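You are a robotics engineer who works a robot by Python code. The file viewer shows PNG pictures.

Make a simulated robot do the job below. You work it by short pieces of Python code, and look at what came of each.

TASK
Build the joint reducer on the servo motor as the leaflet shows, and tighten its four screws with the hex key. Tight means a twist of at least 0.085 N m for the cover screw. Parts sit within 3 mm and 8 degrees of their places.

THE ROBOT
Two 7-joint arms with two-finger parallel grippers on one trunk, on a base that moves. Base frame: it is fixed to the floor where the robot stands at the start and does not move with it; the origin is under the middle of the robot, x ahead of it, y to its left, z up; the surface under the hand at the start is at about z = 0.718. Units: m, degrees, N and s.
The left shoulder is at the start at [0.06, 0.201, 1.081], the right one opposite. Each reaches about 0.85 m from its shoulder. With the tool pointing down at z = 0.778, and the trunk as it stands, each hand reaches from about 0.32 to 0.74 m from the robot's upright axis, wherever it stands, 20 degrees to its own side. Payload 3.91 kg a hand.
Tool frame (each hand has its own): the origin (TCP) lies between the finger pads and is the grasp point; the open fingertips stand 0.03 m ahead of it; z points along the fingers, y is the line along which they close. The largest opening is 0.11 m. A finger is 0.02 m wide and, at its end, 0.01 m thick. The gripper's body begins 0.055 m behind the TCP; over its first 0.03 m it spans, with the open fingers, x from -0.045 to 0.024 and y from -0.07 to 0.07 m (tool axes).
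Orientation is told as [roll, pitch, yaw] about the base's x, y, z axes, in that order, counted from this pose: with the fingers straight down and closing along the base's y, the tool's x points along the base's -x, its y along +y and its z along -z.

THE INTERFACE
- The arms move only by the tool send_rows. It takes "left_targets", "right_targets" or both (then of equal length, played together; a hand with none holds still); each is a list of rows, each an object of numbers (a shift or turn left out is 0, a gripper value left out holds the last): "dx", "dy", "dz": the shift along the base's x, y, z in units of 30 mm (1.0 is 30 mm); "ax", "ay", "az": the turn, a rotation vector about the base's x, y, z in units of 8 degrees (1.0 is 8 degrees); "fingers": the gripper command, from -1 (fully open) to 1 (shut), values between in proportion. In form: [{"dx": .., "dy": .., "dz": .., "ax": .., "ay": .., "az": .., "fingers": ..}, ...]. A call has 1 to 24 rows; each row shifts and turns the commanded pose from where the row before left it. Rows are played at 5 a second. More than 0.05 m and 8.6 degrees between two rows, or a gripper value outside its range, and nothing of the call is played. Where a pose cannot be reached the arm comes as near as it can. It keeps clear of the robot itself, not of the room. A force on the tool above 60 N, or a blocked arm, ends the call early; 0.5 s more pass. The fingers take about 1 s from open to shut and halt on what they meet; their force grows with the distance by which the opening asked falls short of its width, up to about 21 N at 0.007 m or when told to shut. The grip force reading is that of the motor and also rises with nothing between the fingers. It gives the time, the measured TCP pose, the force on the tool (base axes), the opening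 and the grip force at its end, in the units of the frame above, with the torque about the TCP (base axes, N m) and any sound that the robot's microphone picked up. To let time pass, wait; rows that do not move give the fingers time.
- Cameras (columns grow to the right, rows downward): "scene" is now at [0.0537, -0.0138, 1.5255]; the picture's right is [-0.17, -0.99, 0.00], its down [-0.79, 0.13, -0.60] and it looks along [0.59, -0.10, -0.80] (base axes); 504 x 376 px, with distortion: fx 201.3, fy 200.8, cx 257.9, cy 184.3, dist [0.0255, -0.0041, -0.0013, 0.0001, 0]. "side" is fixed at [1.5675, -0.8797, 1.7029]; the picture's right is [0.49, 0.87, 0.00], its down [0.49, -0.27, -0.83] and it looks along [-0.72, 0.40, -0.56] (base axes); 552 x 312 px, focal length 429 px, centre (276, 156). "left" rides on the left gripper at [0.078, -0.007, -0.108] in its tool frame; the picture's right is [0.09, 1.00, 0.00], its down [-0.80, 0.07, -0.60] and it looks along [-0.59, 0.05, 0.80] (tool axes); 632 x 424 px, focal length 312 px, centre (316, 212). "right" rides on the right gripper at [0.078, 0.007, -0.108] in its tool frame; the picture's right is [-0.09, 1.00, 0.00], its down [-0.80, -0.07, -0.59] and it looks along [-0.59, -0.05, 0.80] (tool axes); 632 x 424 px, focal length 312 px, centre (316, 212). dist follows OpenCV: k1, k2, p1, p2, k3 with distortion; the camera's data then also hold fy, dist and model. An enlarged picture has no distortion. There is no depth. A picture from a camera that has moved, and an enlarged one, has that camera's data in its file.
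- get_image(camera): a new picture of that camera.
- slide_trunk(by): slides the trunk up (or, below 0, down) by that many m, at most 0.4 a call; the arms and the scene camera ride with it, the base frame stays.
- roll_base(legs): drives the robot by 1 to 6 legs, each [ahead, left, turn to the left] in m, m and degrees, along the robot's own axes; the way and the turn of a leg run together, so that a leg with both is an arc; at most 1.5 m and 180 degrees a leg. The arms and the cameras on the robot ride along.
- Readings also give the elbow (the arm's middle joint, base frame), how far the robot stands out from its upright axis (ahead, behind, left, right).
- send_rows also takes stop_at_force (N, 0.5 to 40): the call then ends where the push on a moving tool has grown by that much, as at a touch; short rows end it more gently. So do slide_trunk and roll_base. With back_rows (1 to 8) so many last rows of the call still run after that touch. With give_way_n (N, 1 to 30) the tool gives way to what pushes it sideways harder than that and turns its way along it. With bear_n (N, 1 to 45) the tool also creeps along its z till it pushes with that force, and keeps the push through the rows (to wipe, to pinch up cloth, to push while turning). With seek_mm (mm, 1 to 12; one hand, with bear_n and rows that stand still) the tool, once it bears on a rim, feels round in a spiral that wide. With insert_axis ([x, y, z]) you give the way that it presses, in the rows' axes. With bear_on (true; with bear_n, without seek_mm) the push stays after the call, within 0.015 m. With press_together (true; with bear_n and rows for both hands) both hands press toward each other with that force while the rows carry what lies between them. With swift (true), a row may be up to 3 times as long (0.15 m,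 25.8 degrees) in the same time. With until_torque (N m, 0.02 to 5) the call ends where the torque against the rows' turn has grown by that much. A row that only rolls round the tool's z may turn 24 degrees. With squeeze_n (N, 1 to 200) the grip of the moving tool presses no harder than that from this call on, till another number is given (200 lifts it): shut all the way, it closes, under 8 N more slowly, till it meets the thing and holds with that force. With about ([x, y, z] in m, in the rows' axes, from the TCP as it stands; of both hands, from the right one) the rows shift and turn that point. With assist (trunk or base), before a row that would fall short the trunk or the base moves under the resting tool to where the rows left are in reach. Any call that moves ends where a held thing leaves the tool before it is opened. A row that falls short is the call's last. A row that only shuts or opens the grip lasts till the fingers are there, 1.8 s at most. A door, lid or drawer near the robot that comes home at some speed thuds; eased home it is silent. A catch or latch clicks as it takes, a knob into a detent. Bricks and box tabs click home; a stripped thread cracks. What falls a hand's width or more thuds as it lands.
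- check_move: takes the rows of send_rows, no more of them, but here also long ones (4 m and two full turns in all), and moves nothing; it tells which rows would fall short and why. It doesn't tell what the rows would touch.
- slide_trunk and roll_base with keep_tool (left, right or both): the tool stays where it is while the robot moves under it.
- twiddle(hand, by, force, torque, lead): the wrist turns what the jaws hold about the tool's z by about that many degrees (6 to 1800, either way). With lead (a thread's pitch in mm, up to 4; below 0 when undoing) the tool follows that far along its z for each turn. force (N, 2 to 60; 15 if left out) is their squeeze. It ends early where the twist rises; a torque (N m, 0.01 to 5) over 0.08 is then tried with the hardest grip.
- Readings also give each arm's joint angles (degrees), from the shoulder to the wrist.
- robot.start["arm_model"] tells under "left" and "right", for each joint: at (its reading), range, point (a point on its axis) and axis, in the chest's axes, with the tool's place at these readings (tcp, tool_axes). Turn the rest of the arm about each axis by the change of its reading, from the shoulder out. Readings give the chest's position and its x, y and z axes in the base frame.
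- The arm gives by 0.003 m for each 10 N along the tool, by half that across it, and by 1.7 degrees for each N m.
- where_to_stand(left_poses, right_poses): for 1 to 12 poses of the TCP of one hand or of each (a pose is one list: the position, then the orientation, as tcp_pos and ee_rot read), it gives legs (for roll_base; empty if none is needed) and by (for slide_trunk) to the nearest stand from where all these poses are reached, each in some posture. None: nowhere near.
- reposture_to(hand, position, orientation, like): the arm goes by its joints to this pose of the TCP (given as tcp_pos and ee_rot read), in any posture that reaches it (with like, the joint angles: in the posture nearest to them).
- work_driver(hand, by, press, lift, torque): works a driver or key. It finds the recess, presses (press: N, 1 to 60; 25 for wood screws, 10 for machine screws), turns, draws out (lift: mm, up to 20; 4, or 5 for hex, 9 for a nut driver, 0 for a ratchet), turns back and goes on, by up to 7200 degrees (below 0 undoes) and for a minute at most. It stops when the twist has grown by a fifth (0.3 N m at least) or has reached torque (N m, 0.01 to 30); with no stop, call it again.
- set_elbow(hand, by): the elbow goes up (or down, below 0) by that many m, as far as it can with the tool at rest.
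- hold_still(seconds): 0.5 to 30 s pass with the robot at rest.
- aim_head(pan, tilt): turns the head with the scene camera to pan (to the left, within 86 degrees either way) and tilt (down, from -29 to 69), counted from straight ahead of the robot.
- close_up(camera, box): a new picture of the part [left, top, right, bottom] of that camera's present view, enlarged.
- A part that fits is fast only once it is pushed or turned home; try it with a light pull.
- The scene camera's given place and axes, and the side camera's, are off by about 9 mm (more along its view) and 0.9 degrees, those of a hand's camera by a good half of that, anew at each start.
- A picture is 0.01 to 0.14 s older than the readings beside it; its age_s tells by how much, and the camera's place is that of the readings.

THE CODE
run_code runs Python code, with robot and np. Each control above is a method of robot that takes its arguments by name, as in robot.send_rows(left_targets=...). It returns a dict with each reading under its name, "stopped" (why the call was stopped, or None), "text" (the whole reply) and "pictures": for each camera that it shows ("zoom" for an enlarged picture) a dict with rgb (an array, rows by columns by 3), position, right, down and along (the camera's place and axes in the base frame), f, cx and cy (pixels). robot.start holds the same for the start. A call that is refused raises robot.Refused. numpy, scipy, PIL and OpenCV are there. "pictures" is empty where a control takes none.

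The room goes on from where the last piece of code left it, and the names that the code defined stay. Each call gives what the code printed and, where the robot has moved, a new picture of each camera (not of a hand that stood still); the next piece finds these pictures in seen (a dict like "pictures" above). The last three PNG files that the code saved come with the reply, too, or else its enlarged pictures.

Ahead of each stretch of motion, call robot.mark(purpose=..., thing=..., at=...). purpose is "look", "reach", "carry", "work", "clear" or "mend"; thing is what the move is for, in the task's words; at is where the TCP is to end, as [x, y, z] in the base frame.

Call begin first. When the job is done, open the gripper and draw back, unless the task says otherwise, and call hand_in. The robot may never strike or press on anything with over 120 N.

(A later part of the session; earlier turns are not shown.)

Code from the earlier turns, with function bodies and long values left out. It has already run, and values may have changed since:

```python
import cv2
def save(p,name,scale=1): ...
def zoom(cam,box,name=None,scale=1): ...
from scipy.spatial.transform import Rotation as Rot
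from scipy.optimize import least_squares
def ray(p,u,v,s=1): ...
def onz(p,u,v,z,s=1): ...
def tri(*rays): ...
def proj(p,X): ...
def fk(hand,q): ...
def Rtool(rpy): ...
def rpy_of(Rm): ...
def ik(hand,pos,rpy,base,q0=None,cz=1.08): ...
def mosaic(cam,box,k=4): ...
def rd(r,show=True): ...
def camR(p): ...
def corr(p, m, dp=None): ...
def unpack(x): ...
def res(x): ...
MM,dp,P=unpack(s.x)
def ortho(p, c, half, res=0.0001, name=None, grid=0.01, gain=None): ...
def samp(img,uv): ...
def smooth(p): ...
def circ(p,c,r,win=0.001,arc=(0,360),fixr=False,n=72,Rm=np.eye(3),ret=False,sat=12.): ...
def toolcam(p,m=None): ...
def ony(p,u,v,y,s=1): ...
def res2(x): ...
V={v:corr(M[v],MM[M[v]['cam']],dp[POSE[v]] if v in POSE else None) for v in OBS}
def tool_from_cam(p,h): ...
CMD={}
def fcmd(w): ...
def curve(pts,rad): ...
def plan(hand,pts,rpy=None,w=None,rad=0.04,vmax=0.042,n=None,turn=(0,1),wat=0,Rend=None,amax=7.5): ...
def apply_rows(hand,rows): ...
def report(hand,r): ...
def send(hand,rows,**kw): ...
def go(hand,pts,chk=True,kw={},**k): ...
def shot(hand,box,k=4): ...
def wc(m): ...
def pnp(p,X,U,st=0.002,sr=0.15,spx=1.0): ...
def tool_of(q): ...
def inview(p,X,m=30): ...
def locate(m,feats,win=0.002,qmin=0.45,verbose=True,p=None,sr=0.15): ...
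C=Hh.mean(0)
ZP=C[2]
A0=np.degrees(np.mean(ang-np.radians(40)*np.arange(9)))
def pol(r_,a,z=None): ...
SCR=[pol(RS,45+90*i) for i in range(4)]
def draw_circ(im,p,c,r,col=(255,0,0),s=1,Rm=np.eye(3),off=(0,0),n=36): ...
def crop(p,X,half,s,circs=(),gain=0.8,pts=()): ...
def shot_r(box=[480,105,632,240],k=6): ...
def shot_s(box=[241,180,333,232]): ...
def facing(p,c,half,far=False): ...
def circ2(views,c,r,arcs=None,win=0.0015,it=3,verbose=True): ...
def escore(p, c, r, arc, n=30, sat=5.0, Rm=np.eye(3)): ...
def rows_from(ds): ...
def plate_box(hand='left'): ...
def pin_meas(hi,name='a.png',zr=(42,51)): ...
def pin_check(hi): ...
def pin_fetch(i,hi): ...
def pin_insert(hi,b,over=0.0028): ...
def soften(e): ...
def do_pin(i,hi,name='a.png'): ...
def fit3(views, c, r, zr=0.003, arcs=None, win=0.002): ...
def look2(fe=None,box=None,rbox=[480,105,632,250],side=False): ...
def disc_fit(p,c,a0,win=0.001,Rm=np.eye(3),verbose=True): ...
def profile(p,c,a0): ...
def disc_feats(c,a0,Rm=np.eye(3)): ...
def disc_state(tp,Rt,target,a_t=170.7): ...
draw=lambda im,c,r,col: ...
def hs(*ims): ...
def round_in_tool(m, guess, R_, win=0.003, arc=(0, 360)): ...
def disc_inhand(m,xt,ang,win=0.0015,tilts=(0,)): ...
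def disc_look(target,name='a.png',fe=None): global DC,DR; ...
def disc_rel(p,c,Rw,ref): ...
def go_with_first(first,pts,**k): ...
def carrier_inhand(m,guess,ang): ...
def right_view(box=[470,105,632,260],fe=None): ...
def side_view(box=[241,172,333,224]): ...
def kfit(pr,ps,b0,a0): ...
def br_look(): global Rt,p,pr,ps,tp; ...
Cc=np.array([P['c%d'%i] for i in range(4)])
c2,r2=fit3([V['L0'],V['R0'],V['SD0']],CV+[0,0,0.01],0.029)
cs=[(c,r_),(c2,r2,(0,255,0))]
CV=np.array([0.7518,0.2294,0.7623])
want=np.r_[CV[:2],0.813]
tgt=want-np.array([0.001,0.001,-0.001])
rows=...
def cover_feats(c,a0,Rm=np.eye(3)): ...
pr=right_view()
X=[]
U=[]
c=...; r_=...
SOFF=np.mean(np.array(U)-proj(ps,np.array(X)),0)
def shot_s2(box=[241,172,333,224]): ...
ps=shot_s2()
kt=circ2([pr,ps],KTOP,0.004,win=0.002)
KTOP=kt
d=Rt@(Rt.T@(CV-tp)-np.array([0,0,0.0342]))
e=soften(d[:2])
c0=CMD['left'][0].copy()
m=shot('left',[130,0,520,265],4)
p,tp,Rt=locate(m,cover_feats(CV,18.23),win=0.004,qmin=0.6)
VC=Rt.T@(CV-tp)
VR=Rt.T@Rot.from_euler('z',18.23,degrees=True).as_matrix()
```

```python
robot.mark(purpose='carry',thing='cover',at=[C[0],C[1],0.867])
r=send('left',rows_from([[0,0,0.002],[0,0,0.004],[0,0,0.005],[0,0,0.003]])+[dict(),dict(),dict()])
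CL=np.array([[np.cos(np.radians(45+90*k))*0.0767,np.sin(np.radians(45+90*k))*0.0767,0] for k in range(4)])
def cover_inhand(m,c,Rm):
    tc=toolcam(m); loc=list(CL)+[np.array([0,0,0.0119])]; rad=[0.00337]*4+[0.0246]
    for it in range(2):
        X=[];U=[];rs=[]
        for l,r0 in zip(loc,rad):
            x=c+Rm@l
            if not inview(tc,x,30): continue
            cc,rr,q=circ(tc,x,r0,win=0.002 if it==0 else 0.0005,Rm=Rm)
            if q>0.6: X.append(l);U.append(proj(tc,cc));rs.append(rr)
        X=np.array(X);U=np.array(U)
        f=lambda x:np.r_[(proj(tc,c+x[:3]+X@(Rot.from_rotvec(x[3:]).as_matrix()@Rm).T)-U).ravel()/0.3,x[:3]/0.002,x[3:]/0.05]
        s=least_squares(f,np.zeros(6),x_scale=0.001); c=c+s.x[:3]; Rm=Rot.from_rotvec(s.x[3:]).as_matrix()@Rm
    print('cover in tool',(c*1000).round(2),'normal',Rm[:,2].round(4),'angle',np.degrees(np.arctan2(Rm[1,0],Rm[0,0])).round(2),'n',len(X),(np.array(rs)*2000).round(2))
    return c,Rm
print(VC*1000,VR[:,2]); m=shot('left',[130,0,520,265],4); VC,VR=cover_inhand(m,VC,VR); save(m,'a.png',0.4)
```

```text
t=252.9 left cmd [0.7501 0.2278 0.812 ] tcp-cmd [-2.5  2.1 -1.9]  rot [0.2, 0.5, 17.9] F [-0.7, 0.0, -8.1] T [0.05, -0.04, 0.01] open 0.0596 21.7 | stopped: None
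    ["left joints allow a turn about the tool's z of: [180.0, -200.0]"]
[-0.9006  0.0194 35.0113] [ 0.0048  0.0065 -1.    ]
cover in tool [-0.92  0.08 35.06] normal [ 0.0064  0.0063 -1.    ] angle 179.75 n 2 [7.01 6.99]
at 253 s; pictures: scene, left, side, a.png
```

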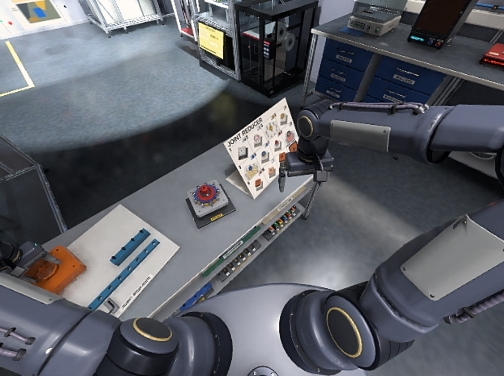

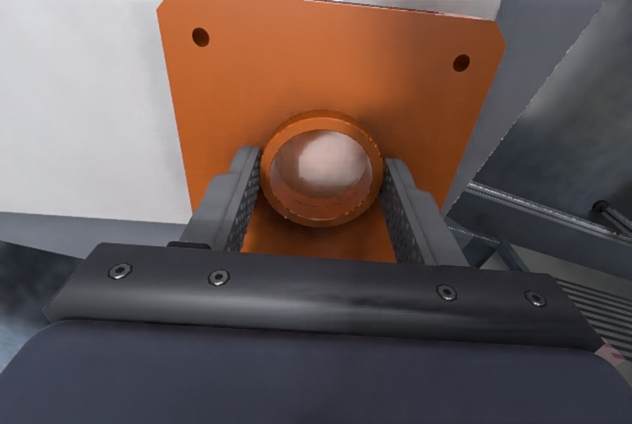

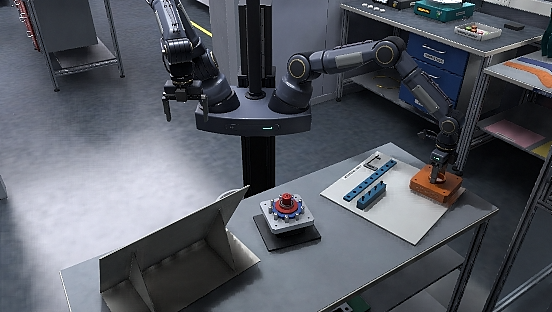

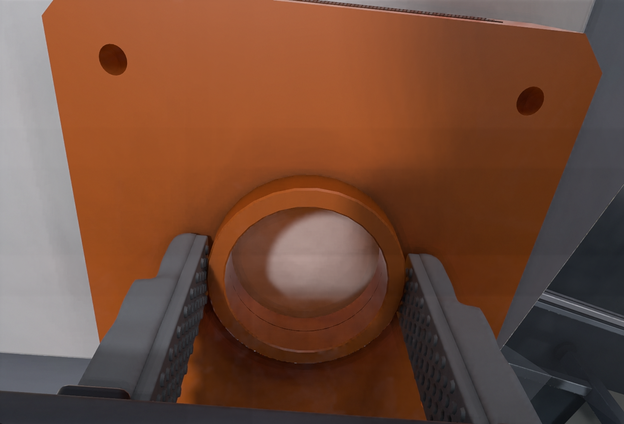

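```python
yaw=-9.3-0.25+0.3; Rg=Rtool((0,0,yaw))
tgt=np.r_[(C-Rg@(VC+[0,0,0.02]))[:2],0.903]-np.array([0.0011,-0.0002,0])
c0=CMD['left'][0].copy()
rows=plan('left',[[c0[0],c0[1],0.945],[tgt[0],tgt[1],0.96],tgt],rad=[0.11,0.04,0],vmax=0.0495,rpy=(0,0,yaw),turn=(0.15,0.85))
print(len(rows),robot.check_move(left_targets=rows[:24])['text'])
assert len(rows)<=24
r=send('left',rows)
def reg(pref,pnow,X,half=70):
    # image shift of a fixed patch between a reference and a new picture
    u0=proj(pref,X); u1=proj(pnow,X)
    g=lambda im:cv2.cvtColor(im,cv2.COLOR_RGB2GRAY).astype(np.float32)
    a=cv2.getRectSubPix(g(pref['rgb']),(2*half,2*half),tuple(map(float,u0))); b=cv2.getRectSubPix(g(pnow['rgb']),(2*half+30,2*half+30),tuple(map(float,u1)))
    s=cv2.matchTemplate(b,a,cv2.TM_CCOEFF_NORMED); _,mx,_,(i,j)=cv2.minMaxLoc(s)
    sub=lambda l,c,r:0.5*(l-r)/(l-2*c+r)
    return np.array([i-15+sub(*s[j,i-1:i+2]),j-15+sub(*s[j-1:j+2,i])]),mx
LABEL=tri(ray(V['L1'],480,270),ray(V['R1'],438,262))[0]; print('label',LABEL)
def right_view2(box=[470,95,632,275]):
    mr=shot_r(box); p0=corr(mr,np.zeros(6))|{k:V['R1'][k] for k in('position','right','down','along')}
    d,mx=reg(V['R1'],p0,LABEL,60); print('right shift px',d.round(2),round(mx,3)); p0['cx']+=d[0]; p0['cy']+=d[1]; return p0
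pr=right_view2(); ps=shot_s2([241,170,333,222])
for i in range(4):
    if inview(pr,SCR[i]):
        c,r_,q=circ(pr,SCR[i],0.00315,win=0.001,fixr=True); print('s',i,round(q,2),((c-SCR[i])*1000).round(2))
m=shot('left',[130,0,520,265],4); VC,VR=cover_inhand(m,VC,VR); save(m,'a.png',0.5)
save(hs(pr['rgb'],crop(ps,C+[0,0,0.04],150,3,gain=0.7)),'b.png')
```

```text
23 every row is in reach
t=258.6 left cmd [ 0.6581 -0.3472  0.903 ] tcp-cmd [-1.   0.5 -1.7]  rot [0.1, 0.2, -9.4] F [0.5, -0.6, -8.3] T [0.01, -0.01, 0.0] open 0.0596 20.6 | stopped: None
    ["left joints allow a turn about the tool's z of: [230.0, -170.0]"]
label [ 0.5838 -0.3349  0.7319]
right shift px [ 0.19 -0.38] 0.99
s 0 0.85 [0.08 0.05 0.  ]
s 1 0.44 [ 0.44 -0.4   0.  ]
s 2 0.0 [ 0.83 -1.    0.  ]
s 3 0.78 [0.19 0.05 0.  ]
cover in tool [-0.92  0.07 35.34] normal [ 0.0028  0.0023 -1.    ] angle 179.73 n 2 [6.99 6.98]
at 259 s; pictures: scene, left, side, a.png, b.png
```

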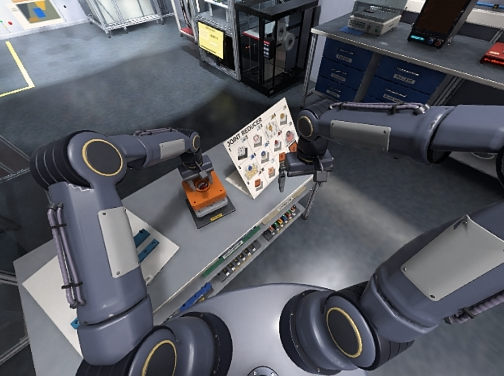

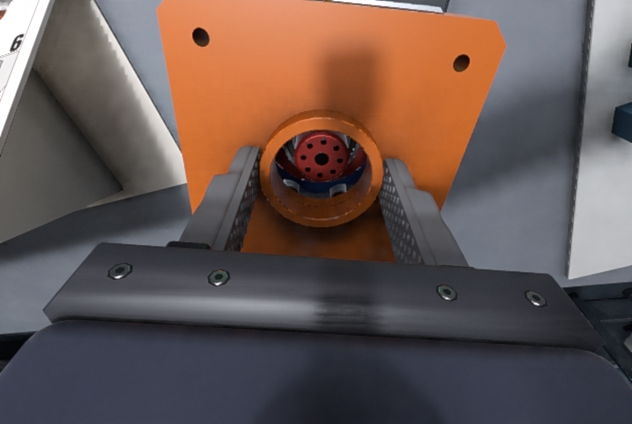

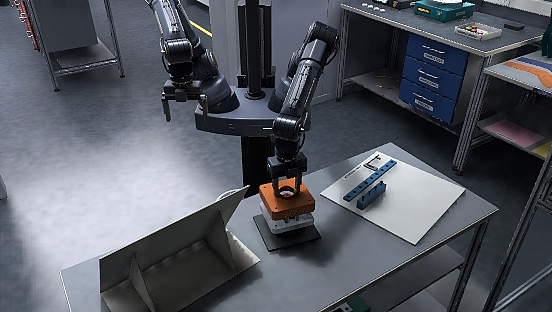

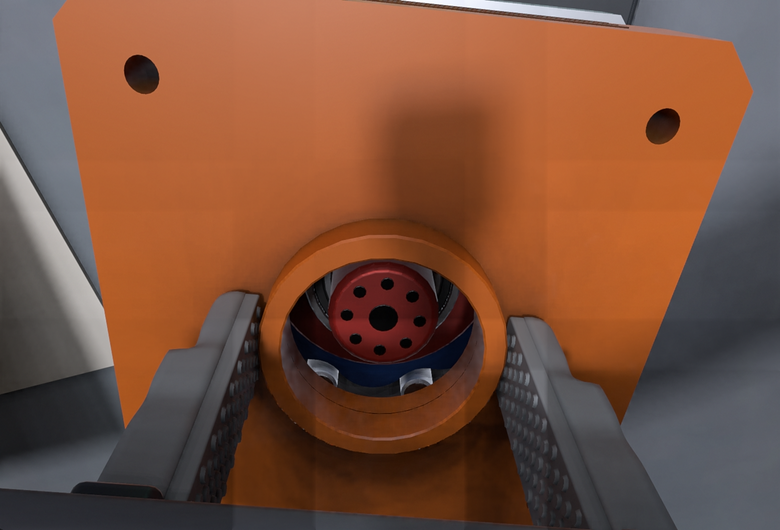

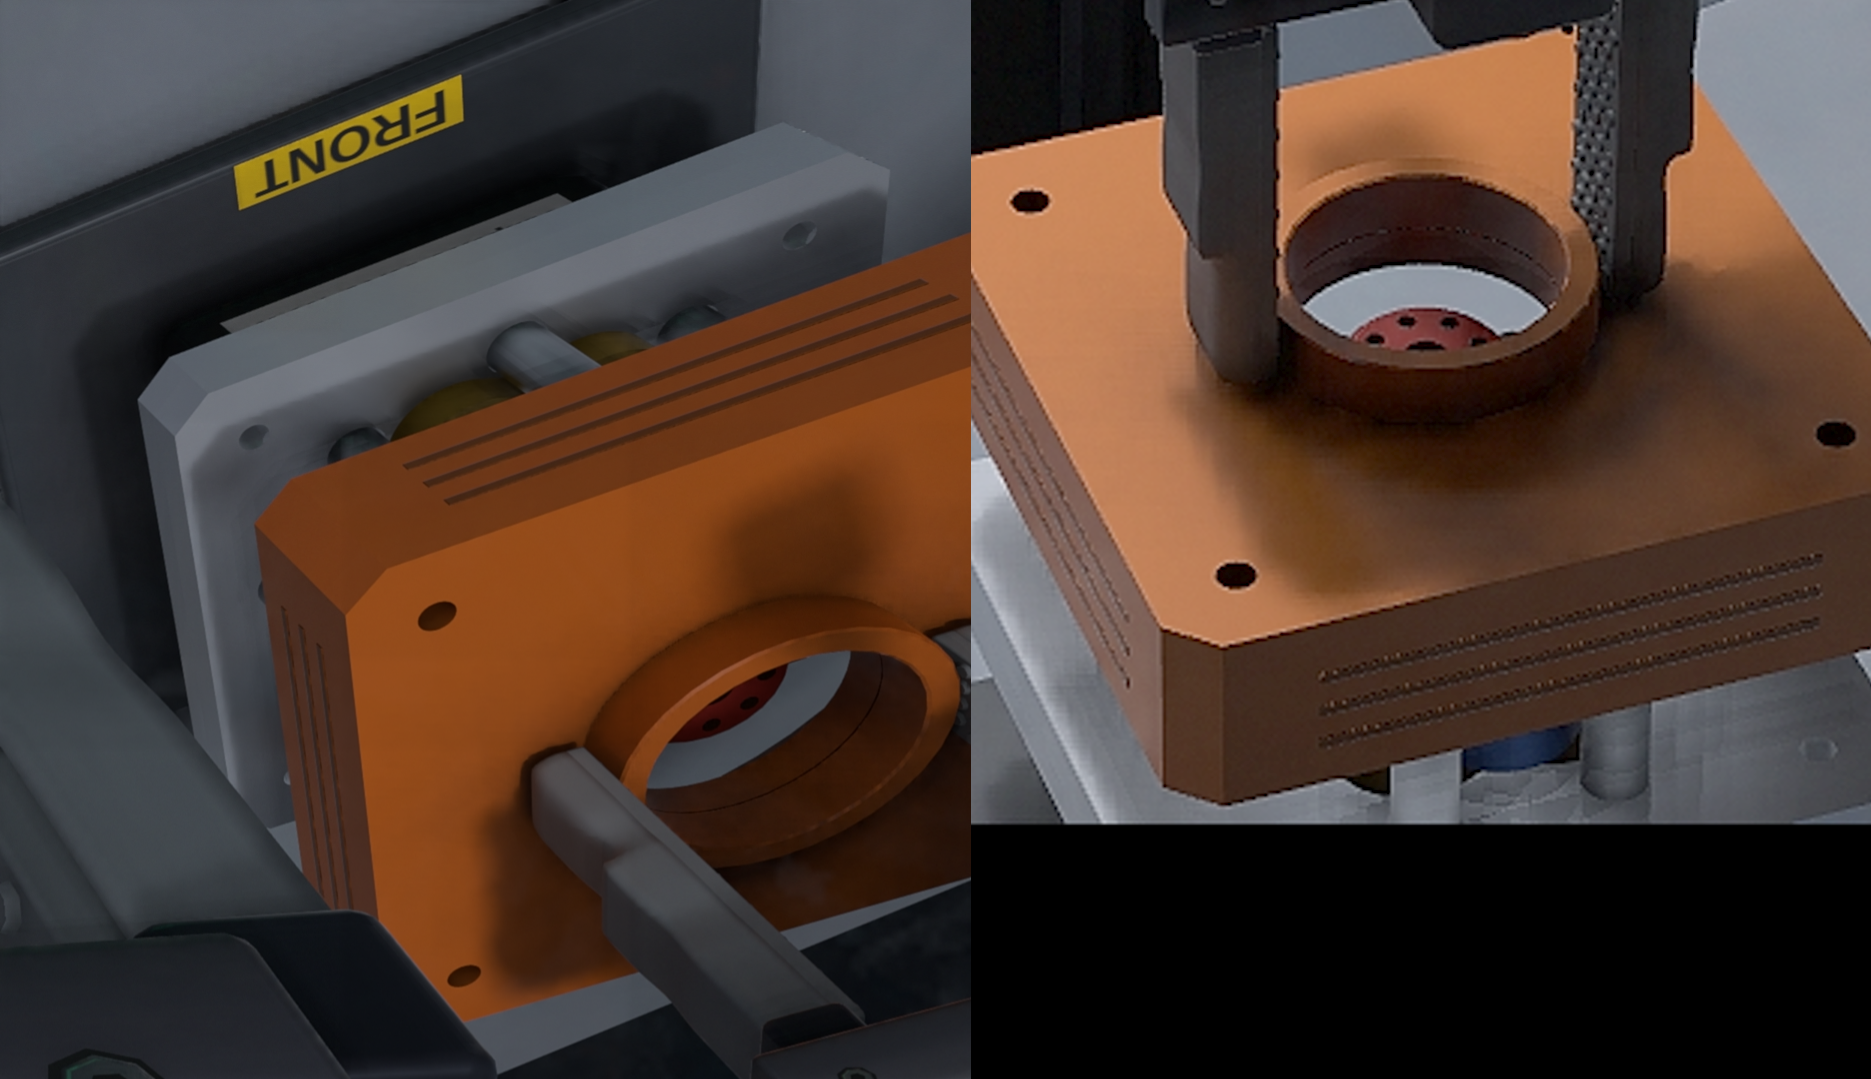

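```python
def cover_fit(views,c,Rm,win=0.003):
    loc=list(CL)+[np.array([0,0,0.0119])]; rad=[0.00345]*4+[0.0246]; c=np.array(c,float)
    for it in range(3):
        obs=[]
        for j,v in enumerate(views):
            for k,(l,r0) in enumerate(zip(loc,rad)):
                x=c+Rm@l
                if not inview(v,x,12): continue
                cc,rr,q=circ(v,x,r0,win=win if it==0 else 0.0007,Rm=Rm)
                if q>0.7: obs.append((j,l,proj(v,cc),k))
        f=lambda x:np.r_[np.concatenate([proj(views[j],c+x[:3]+Rot.from_rotvec(x[3:]).as_matrix()@Rm@l)-u for j,l,u,k in obs])/0.3,x[3:]/0.05]
        s=least_squares(f,np.zeros(6),x_scale=0.001,loss='soft_l1'); c=c+s.x[:3]; Rm=Rot.from_rotvec(s.x[3:]).as_matrix()@Rm
    b=c-Rm[:,2]*0.036; a=np.degrees(np.arctan2(Rm[1,0],Rm[0,0]))
    print('cover top - C',((c-C)*1000).round(2),'bottom - C',((b-C)*1000).round(2),'turn err',round(a-(A0-180),2),'tilt',np.degrees(Rm[:2,2]).round(2),[(j,k) for j,l,u,k in obs],'rms',(np.sqrt((s.fun[:-3]**2).mean())*0.3).round(2))
    return c,Rm
def cover_look(name='a.png'):
    global pr,ps,CW,CWR
    pr=right_view2(); ps=shot_s2([241,170,333,222])
    tp_=CMD['left'][0]+[0.001,0,-0.001]
    CW,CWR=cover_fit([pr,ps],np.r_[C[:2],tp_[2]-VC[2]],Rot.from_euler('z',A0-180,degrees=True).as_matrix())
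    m=shot('left',[130,0,520,265],4); c_,R_=cover_inhand(m,VC,VR)
    # left camera placed by the cover
    tc=toolcam(m); Rt=CWR@R_.T; tp_=CW-Rt@c_; pl_=dict(m); Rc_=Rt@camR(tc); pl_.update(position=tp_+Rt@tc['position'],right=Rc_[:,0],down=Rc_[:,1],along=Rc_[:,2])
    kt,rr,q=circ(pl_,np.r_[C[:2],ZP+0.0623],0.004,win=0.002); print('tool-cmd',((tp_-CMD['left'][0])*1000).round(2),'shaft top - C (left cam)',((kt-C)*1000).round(2),round(q,2))
    save(hs(cv2.resize(m['rgb'],None,fx=.45,fy=.45),cv2.resize(pr['rgb'],None,fx=.45,fy=.45),crop(ps,C+[0,0,0.03],170,1.4,gain=0.7)),name)
cover_look()
```

```text
right shift px [ 0.19 -0.38] 0.989
cover top - C [ 1.03 -0.51 71.2 ] bottom - C [ 1.22 -0.66 35.2 ] turn err 0.07 tilt [-0.31  0.25] [(0, 2), (0, 3), (0, 4), (1, 0), (1, 2), (1, 3)] rms 0.25
cover in tool [-0.92  0.05 35.15] normal [ 0.0066  0.0002 -1.    ] angle 179.72 n 2 [6.98 6.98]
tool-cmd [ 2.16 -0.56 -0.76] shaft top - C (left cam) [ 1.   -0.09 62.3 ] 0.81
at 259 s; pictures: a.png
```

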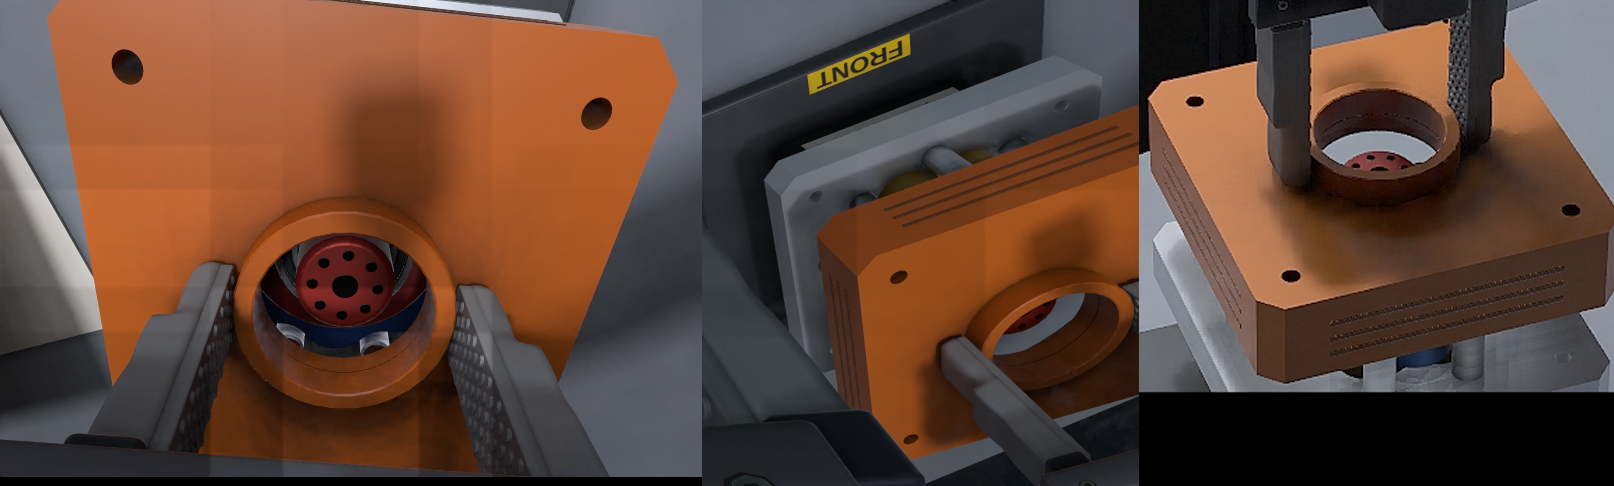

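```python
robot.mark(purpose='work',thing='cover',at=[C[0],C[1],0.867])
ds=[[-0.0003,0.0002,-0.002],[-0.0003,0.0002,-0.003],[0,0,-0.003],[0,0,-0.002],[0,0,-0.002],[0,0,-0.002],[0,0,-0.003],[0,0,-0.003],[0,0,-0.003],[0,0,-0.002]]
r=send('left',rows_from(ds)+[dict(),dict()],stop_at_force=6)
cover_look()
```

```text
t=261.1 left cmd [ 0.6575 -0.3468  0.878 ] tcp-cmd [-1.8 -0.4 -0.5]  rot [0.0, 0.2, -9.4] F [0.5, -0.4, -8.6] T [0.01, -0.03, 0.01] open 0.0596 21.1 | stopped: None
    ["left joints allow a turn about the tool's z of: [230.0, -170.0]"]
right shift px [ 0.41 -0.5 ] 0.988
cover top - C [ 0.37 -0.14 47.13] bottom - C [ 0.63 -0.14 11.14] turn err 0.09 tilt [-0.41 -0.  ] [(0, 0), (0, 2), (0, 3), (0, 4), (1, 0), (1, 2), (1, 3), (1, 4)] rms 0.32
cover in tool [-0.92  0.05 35.31] normal [ 0.0036  0.0009 -1.    ] angle 179.72 n 3 [ 6.99  7.   49.12]
tool-cmd [ 1.94 -0.76  0.33] shaft top - C (left cam) [ 1.05 -0.16 62.3 ] 0.88
at 261 s; pictures: scene, left, side, a.png
```

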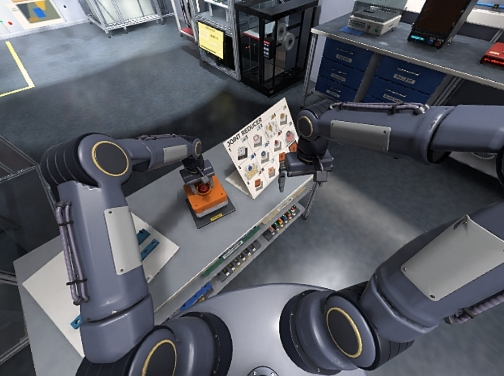

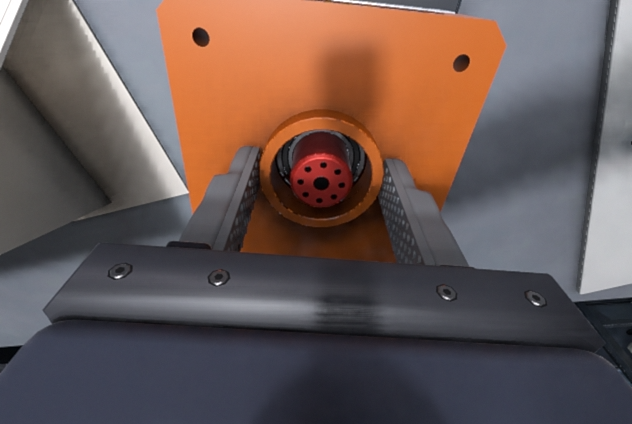

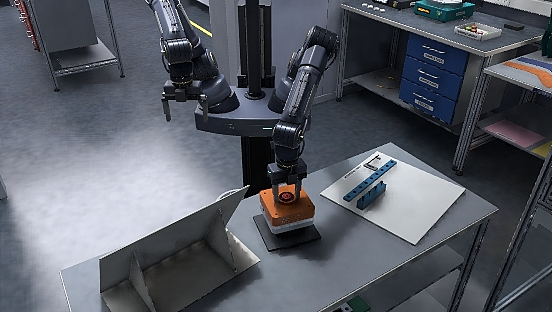

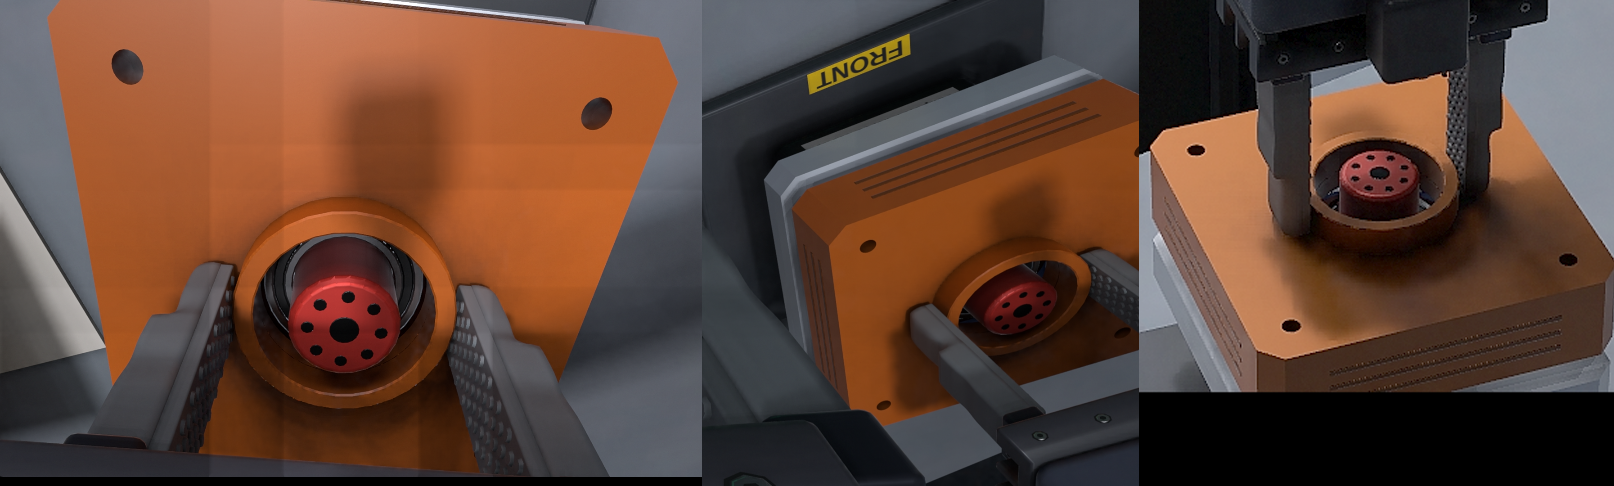

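```python
ds=[[0.0001,0,-0.0012],[0,0,-0.0015],[0,0,-0.0015],[0,0,-0.0015],[0,0,-0.002],[0,0,-0.0013]]
r=send('left',rows_from(ds)+[dict(),dict()],stop_at_force=6)
cover_look()
HW=0.0667
def corner(i,z,ch=0.0): 
    return pol(HW*2**.5-ch,45+90*i,z)
ps2=shot_s2([241,185,333,237])
save(hs(crop(pr,corner(0,ZP,0.005),80,4,gain=0.6),crop(ps2,corner(1,ZP,0.005),50,6.4,gain=0.6),crop(ps2,corner(2,ZP,0.005),50,6.4,gain=0.6)),'b.png')
```

```text
t=262.8 left cmd [ 0.6576 -0.3468  0.869 ] tcp-cmd [-1.2  1.3  3.7]  rot [0.0, 0.2, -9.4] F [0.3, 1.0, -6.8] T [-0.04, 0.01, 0.01] open 0.0596 21.3 | stopped: stopped in row 6 (left hand): the force on the tool changed by as much as was asked; the commanded pose now lies on the row's line, as far along as the tool got
    ["left joints allow a turn about the tool's z of: [230.0, -170.0]", "stopped in row 6 (left hand): the force on the tool changed by as much as was asked; the commanded pose now lies on the row's line, as far along as the tool got"]
right shift px [ 0.99 -1.01] 0.999
cover top - C [-0.35  0.34 38.79] bottom - C [-0.33  0.42  2.79] turn err 0.0 tilt [-0.02 -0.13] [(0, 1), (0, 2), (1, 2)] rms 0.03
cover in tool [-1.33  0.18 36.7 ] normal [ 0.0494  0.0097 -0.9987] angle 179.99 n 2 [7.03 6.97]
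tool-cmd [ 2.55 -1.02  2.4 ] shaft top - C (left cam) [ 0.39 -0.45 62.3 ] 0.85
at 263 s; pictures: scene, left, side, a.png, b.png
```

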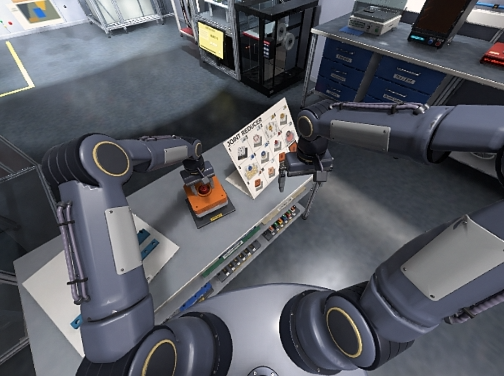

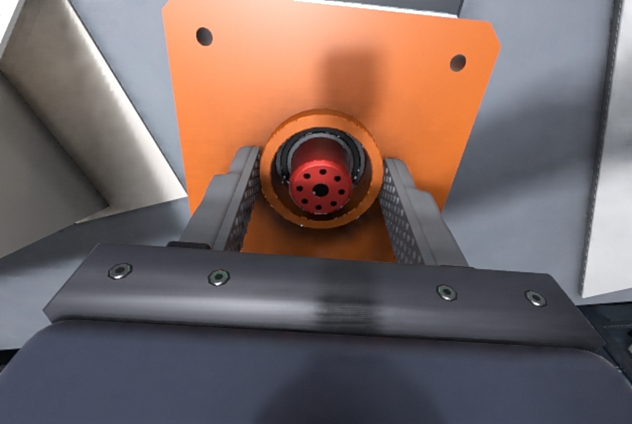

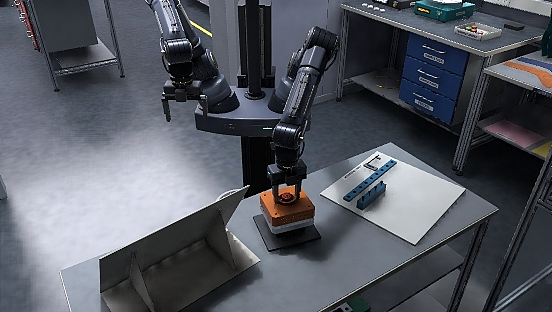

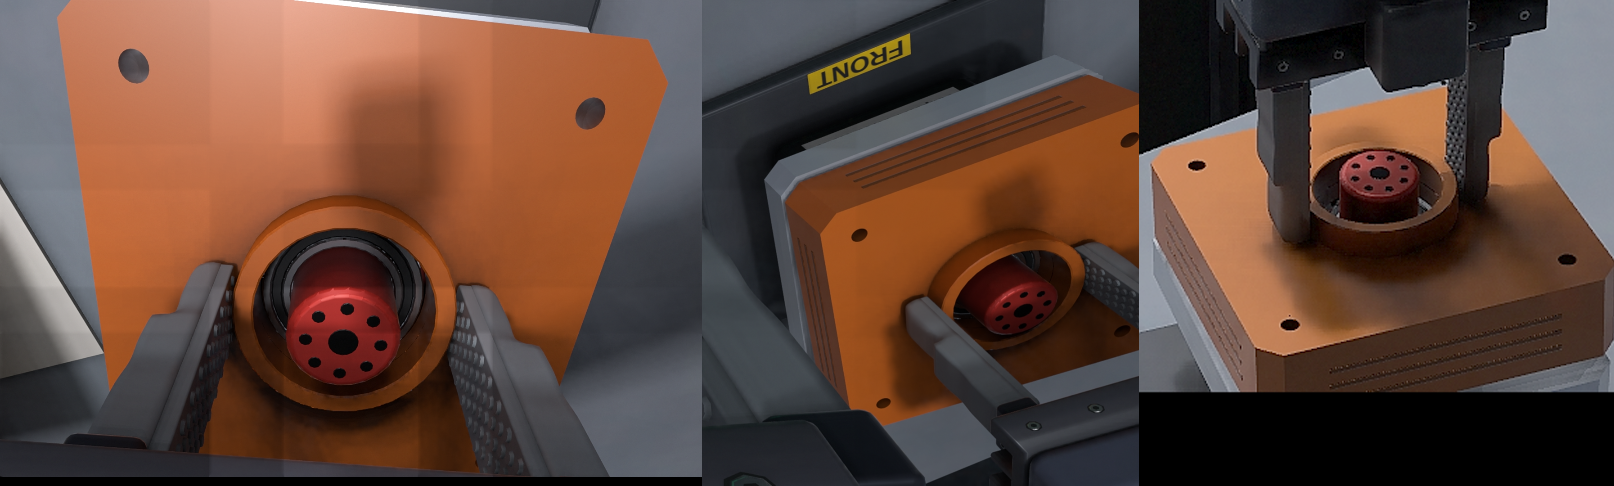

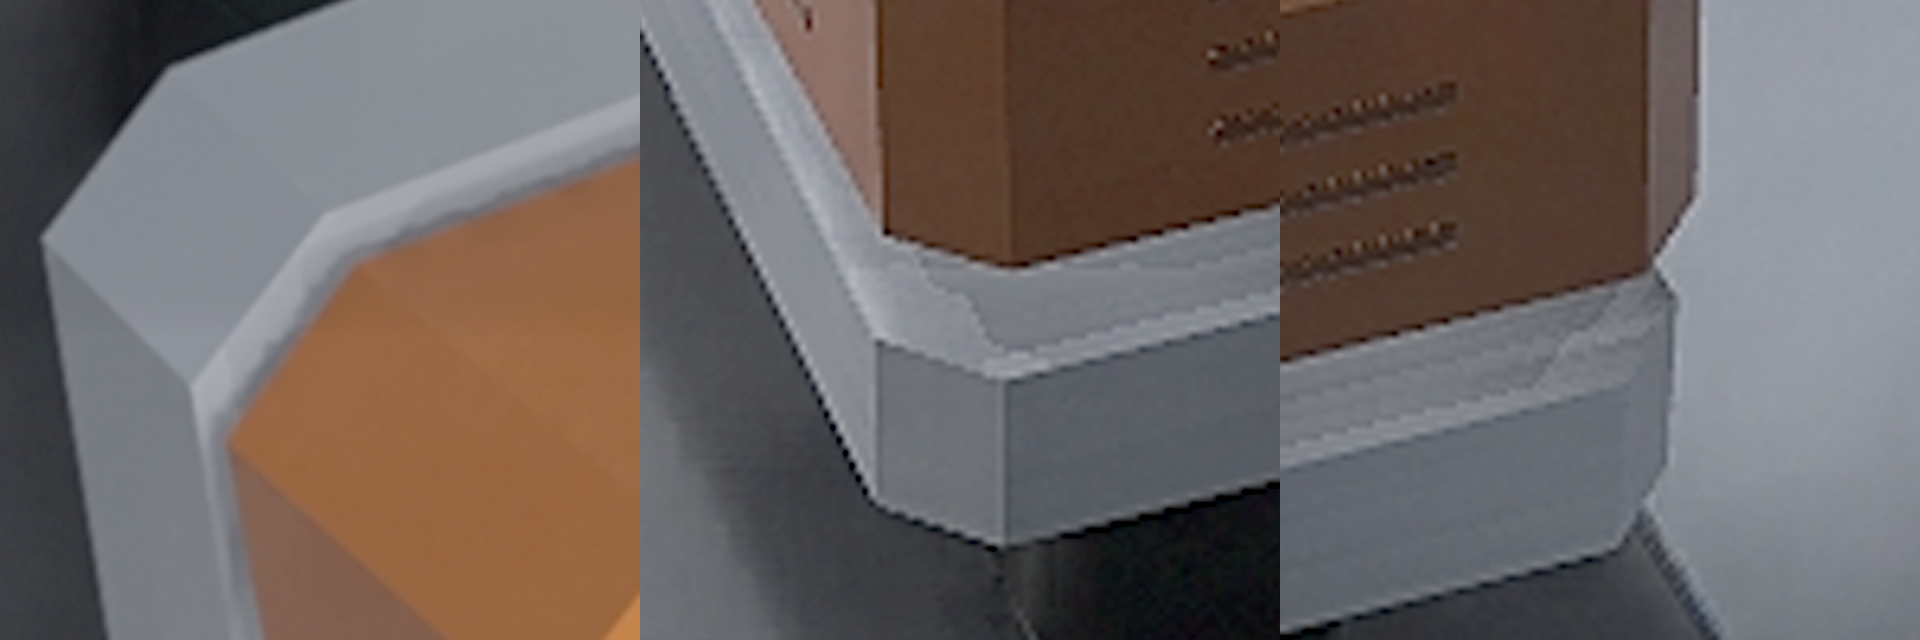

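```python
def cover_search(views,z0):
    best=(-1,)
    for tx in np.arange(-7,2.1,0.5):
        Rm=Rot.from_euler('z',A0-180,degrees=True).as_matrix()@Rot.from_euler('y',tx,degrees=True).as_matrix()
        G=np.stack(np.meshgrid(np.arange(-3,3.1,0.4),np.arange(-2,2.1,0.4),np.arange(-5,5.1,0.5),indexing='ij'),-1).reshape(-1,3)/1000+np.r_[C[:2],z0]
        sc=sum(escore(v,G+Rm@l,0.00345,(0,330),Rm=Rm,n=12) for v in views for l in CL)
        if sc.max()>best[0]: best=(sc.max(),G[sc.argmax()],Rm)
    return best[1:]
def cover_look(name='a.png',z0=None):
    global pr,ps,CW,CWR,VC,VR,pl_
    pr=right_view2(); ps=shot_s2([241,170,333,222])
    c_,R_=cover_search([pr,ps],z0 or CMD['left'][0][2]-0.035)
    CW,CWR=cover_fit([pr,ps],c_,R_,win=0.001)
    m=shot('left',[130,0,520,265],4); pc,Rc=tool_from_cam(m,'left')
    # left camera: its turn from the readings, its place from the cover's holes and boss
    pl_=wc(m); X=[];U=[]; sh=CW-Rc@np.array([-0.0009,0,0.0353])-pc; pl_['position']=pl_['position']+sh; p0=dict(pl_)
    for l,r0 in zip(list(CL)+[np.array([0,0,0.0119])],[0.0035]*4+[0.0246]):
        x=CW+CWR@l
        if inview(pl_,x):
            cc,rr,q=circ(pl_,x,r0,win=0.003,Rm=CWR)
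            if q>0.55: X.append(x);U.append(proj(pl_,cc))
    pl_,x_,e_=pnp(p0,np.array(X),np.array(U),sr=0.07,spx=0.6); tp_,Rt_=tool_of(pl_)
    kt,rr,q=circ(pl_,np.r_[C[:2],ZP+0.0623],0.004,win=0.002); print('n',len(X),'rms',np.sqrt((e_**2).mean()).round(2),'tool',tp_.round(4),'tool-cmd',((tp_-CMD['left'][0])*1000).round(2),'cover in tool',(Rt_.T@(CW-tp_)*1000).round(2),'shaft top - C (left cam)',((kt-C)*1000).round(2),round(q,2))
    k2=circ2([pr,ps],kt,0.004,win=0.001,verbose=False); print('shaft top - C (right+side)',((k2-C)*1000).round(2),'bore foot - C',((CW-CWR[:,2]*0.007-C)*1000).round(2))
    save(hs(crop(pl_,CW,260,1.3,gain=0.6),cv2.resize(pr['rgb'],None,fx=.5,fy=.5),crop(ps,C+[0,0,0.03],170,1.6,gain=0.7)),name)
    return tp_
tp=cover_look(z0=ZP+0.043)
```

```text
right shift px [ 0.99 -1.01] 0.997
cover top - C [-0.38  0.24 42.91] bottom - C [ 2.39 -0.17  7.02] turn err -0.14 tilt [-4.4   0.65] [(0, 0), (0, 1), (0, 2), (0, 3), (1, 0), (1, 2), (1, 3), (1, 4)] rms 0.29
n 3 rms 0.33 tool [ 0.6587 -0.3472  0.8739] tool-cmd [ 1.1  -0.37  4.86] cover in tool [-1.21  0.05 35.05] shaft top - C (left cam) [ 1.08 -0.11 62.3 ] 0.9
shaft top - C (right+side) [ 1.   -0.07 62.46] bore foot - C [ 0.16  0.16 35.94]
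at 263 s; pictures: a.png
```

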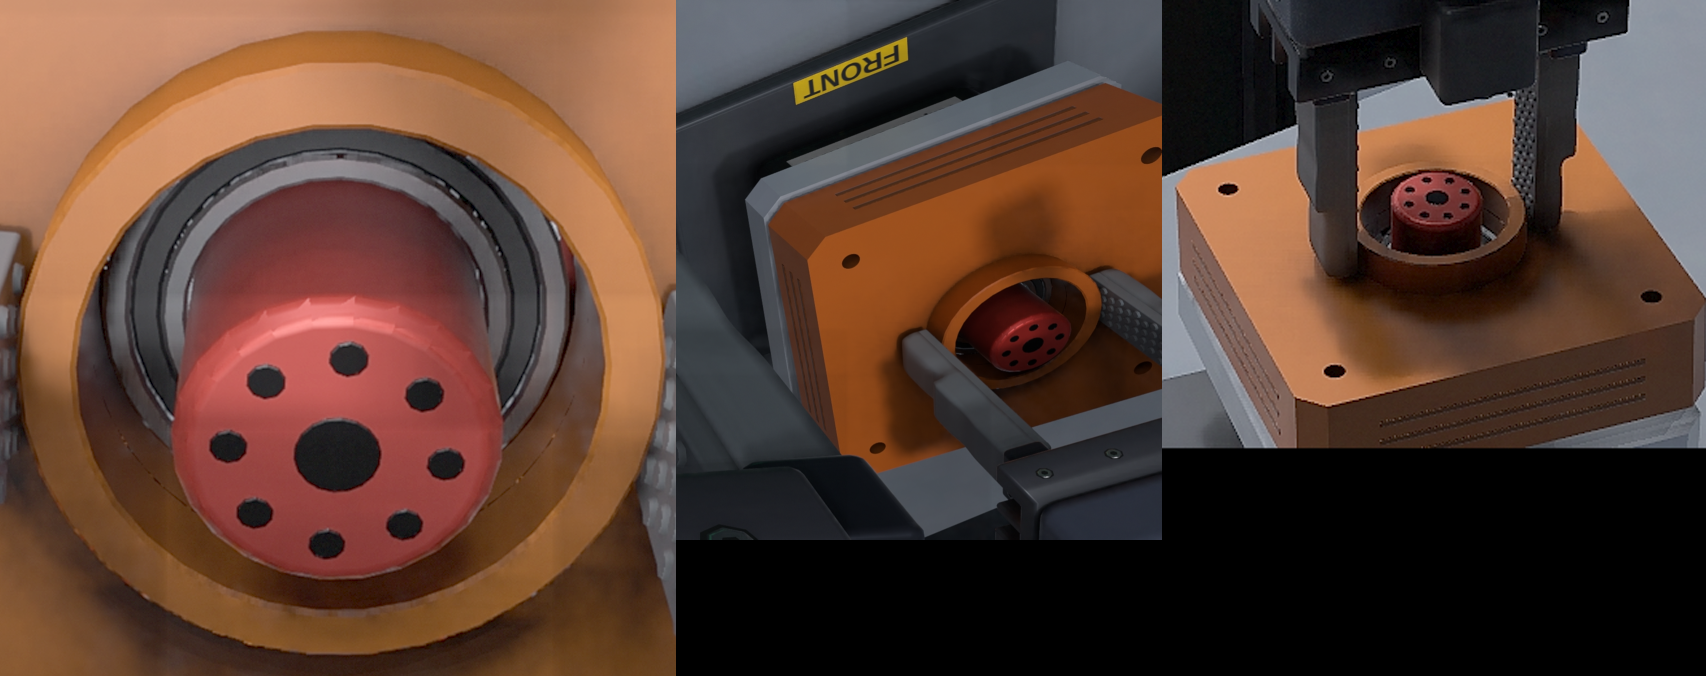

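```python
CMD['left'][0][2]=tp[2]-0.0002
robot.mark(purpose='mend',thing='cover',at=[tp[0]+0.0012,tp[1],0.867])
ds=[[0.0005,-0.0001,0.0003],[0.0005,-0.0001,0],[0,0,-0.001],[0,0,-0.0012],[0,0,-0.001]]
r=send('left',rows_from(ds)+[dict(),dict()],stop_at_force=7)
tp=cover_look(z0=ZP+0.040)
```

```text
t=264.4 left cmd [ 0.6586 -0.347   0.8708] tcp-cmd [-1.   0.6 -1.7]  rot [0.1, 0.3, -9.4] F [-1.6, -0.1, -8.4] T [-0.01, -0.01, 0.01] open 0.0596 21.1 | stopped: None
    ["left joints allow a turn about the tool's z of: [230.0, -170.0]"]
right shift px [ 0.38 -0.62] 0.993
cover top - C [ 1.3  -0.33 39.27] bottom - C [ 2.45 -0.43  3.28] turn err -0.13 tilt [-1.83  0.16] [(0, 0), (0, 1), (0, 2), (0, 3), (1, 0), (1, 2), (1, 3)] rms 0.2
n 3 rms 0.18 tool [ 0.6605 -0.3479  0.8705] tool-cmd [ 1.9  -0.85 -0.26] cover in tool [-0.99  0.07 35.34] shaft top - C (left cam) [ 1.   -0.14 62.3 ] 0.9
shaft top - C (right+side) [ 0.88 -0.07 62.32] bore foot - C [ 1.52 -0.35 32.27]
at 264 s; pictures: scene, left, side, a.png
```

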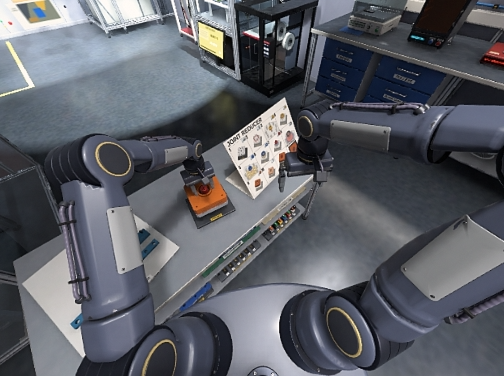

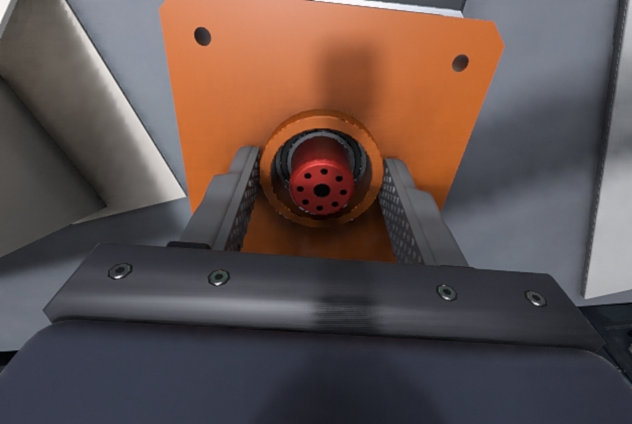

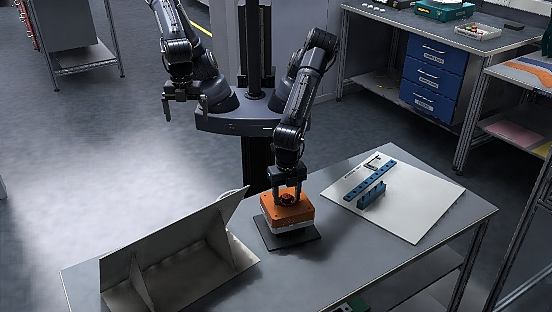

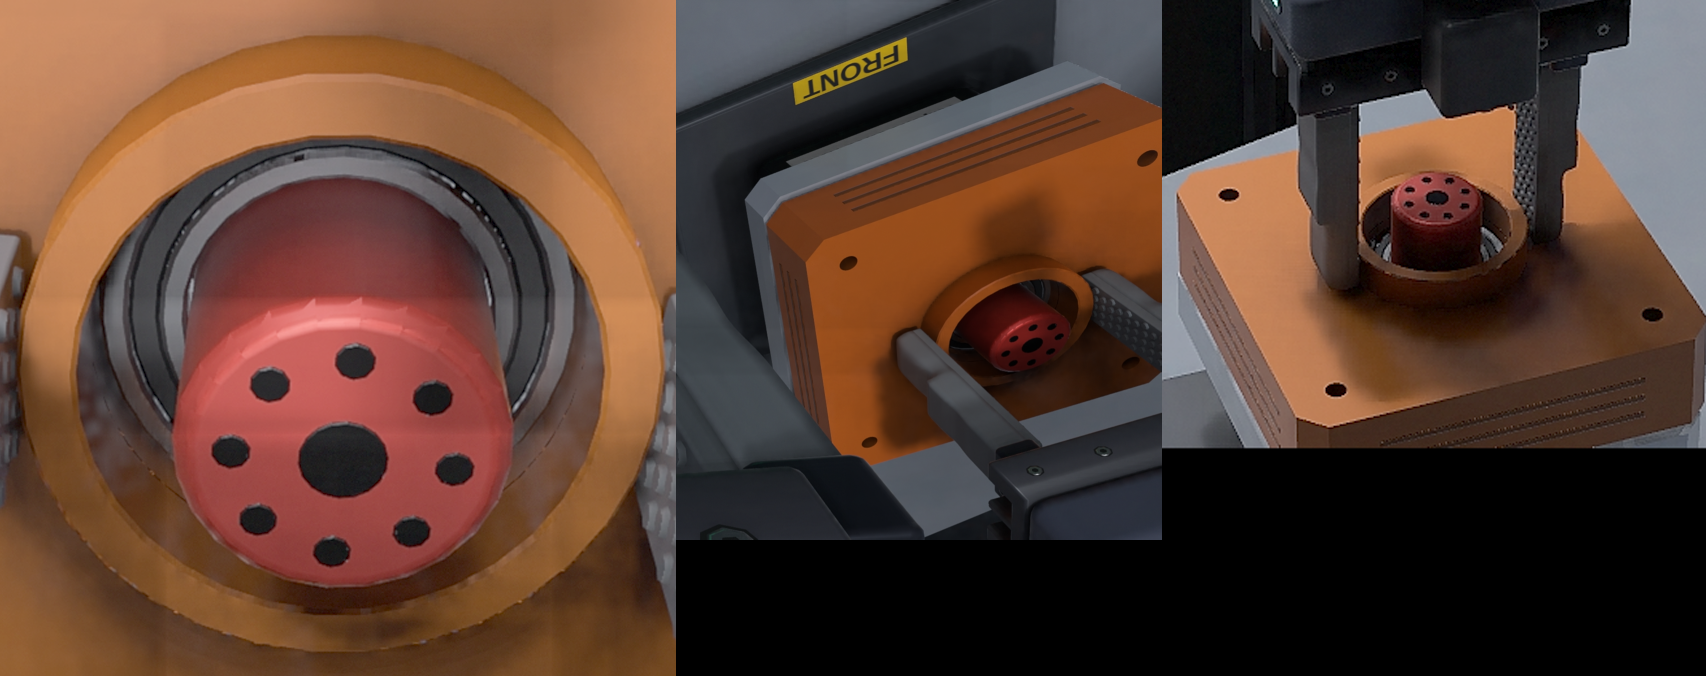

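```python
import inspect
print(CMD['left'][0], rpy_of(CMD['left'][1]))
t=cover_look()
print(t)
```

```text
[ 0.6586 -0.347   0.8708] [-0.    0.   -9.25]
right shift px [ 0.38 -0.62] 0.993
cover top - C [ 1.3  -0.33 39.27] bottom - C [ 2.44 -0.43  3.29] turn err -0.13 tilt [-1.83  0.16] [(0, 0), (0, 1), (0, 2), (0, 3), (1, 0), (1, 2), (1, 3)] rms 0.19
n 3 rms 0.16 tool [ 0.6605 -0.3479  0.8705] tool-cmd [ 1.9  -0.85 -0.27] cover in tool [-0.99  0.07 35.33] shaft top - C (left cam) [ 0.99 -0.14 62.3 ] 0.9
shaft top - C (right+side) [ 0.98 -0.1  62.42] bore foot - C [ 1.52 -0.35 32.27]
[ 0.6605 -0.3479  0.8705]
at 264 s; pictures: a.png
```

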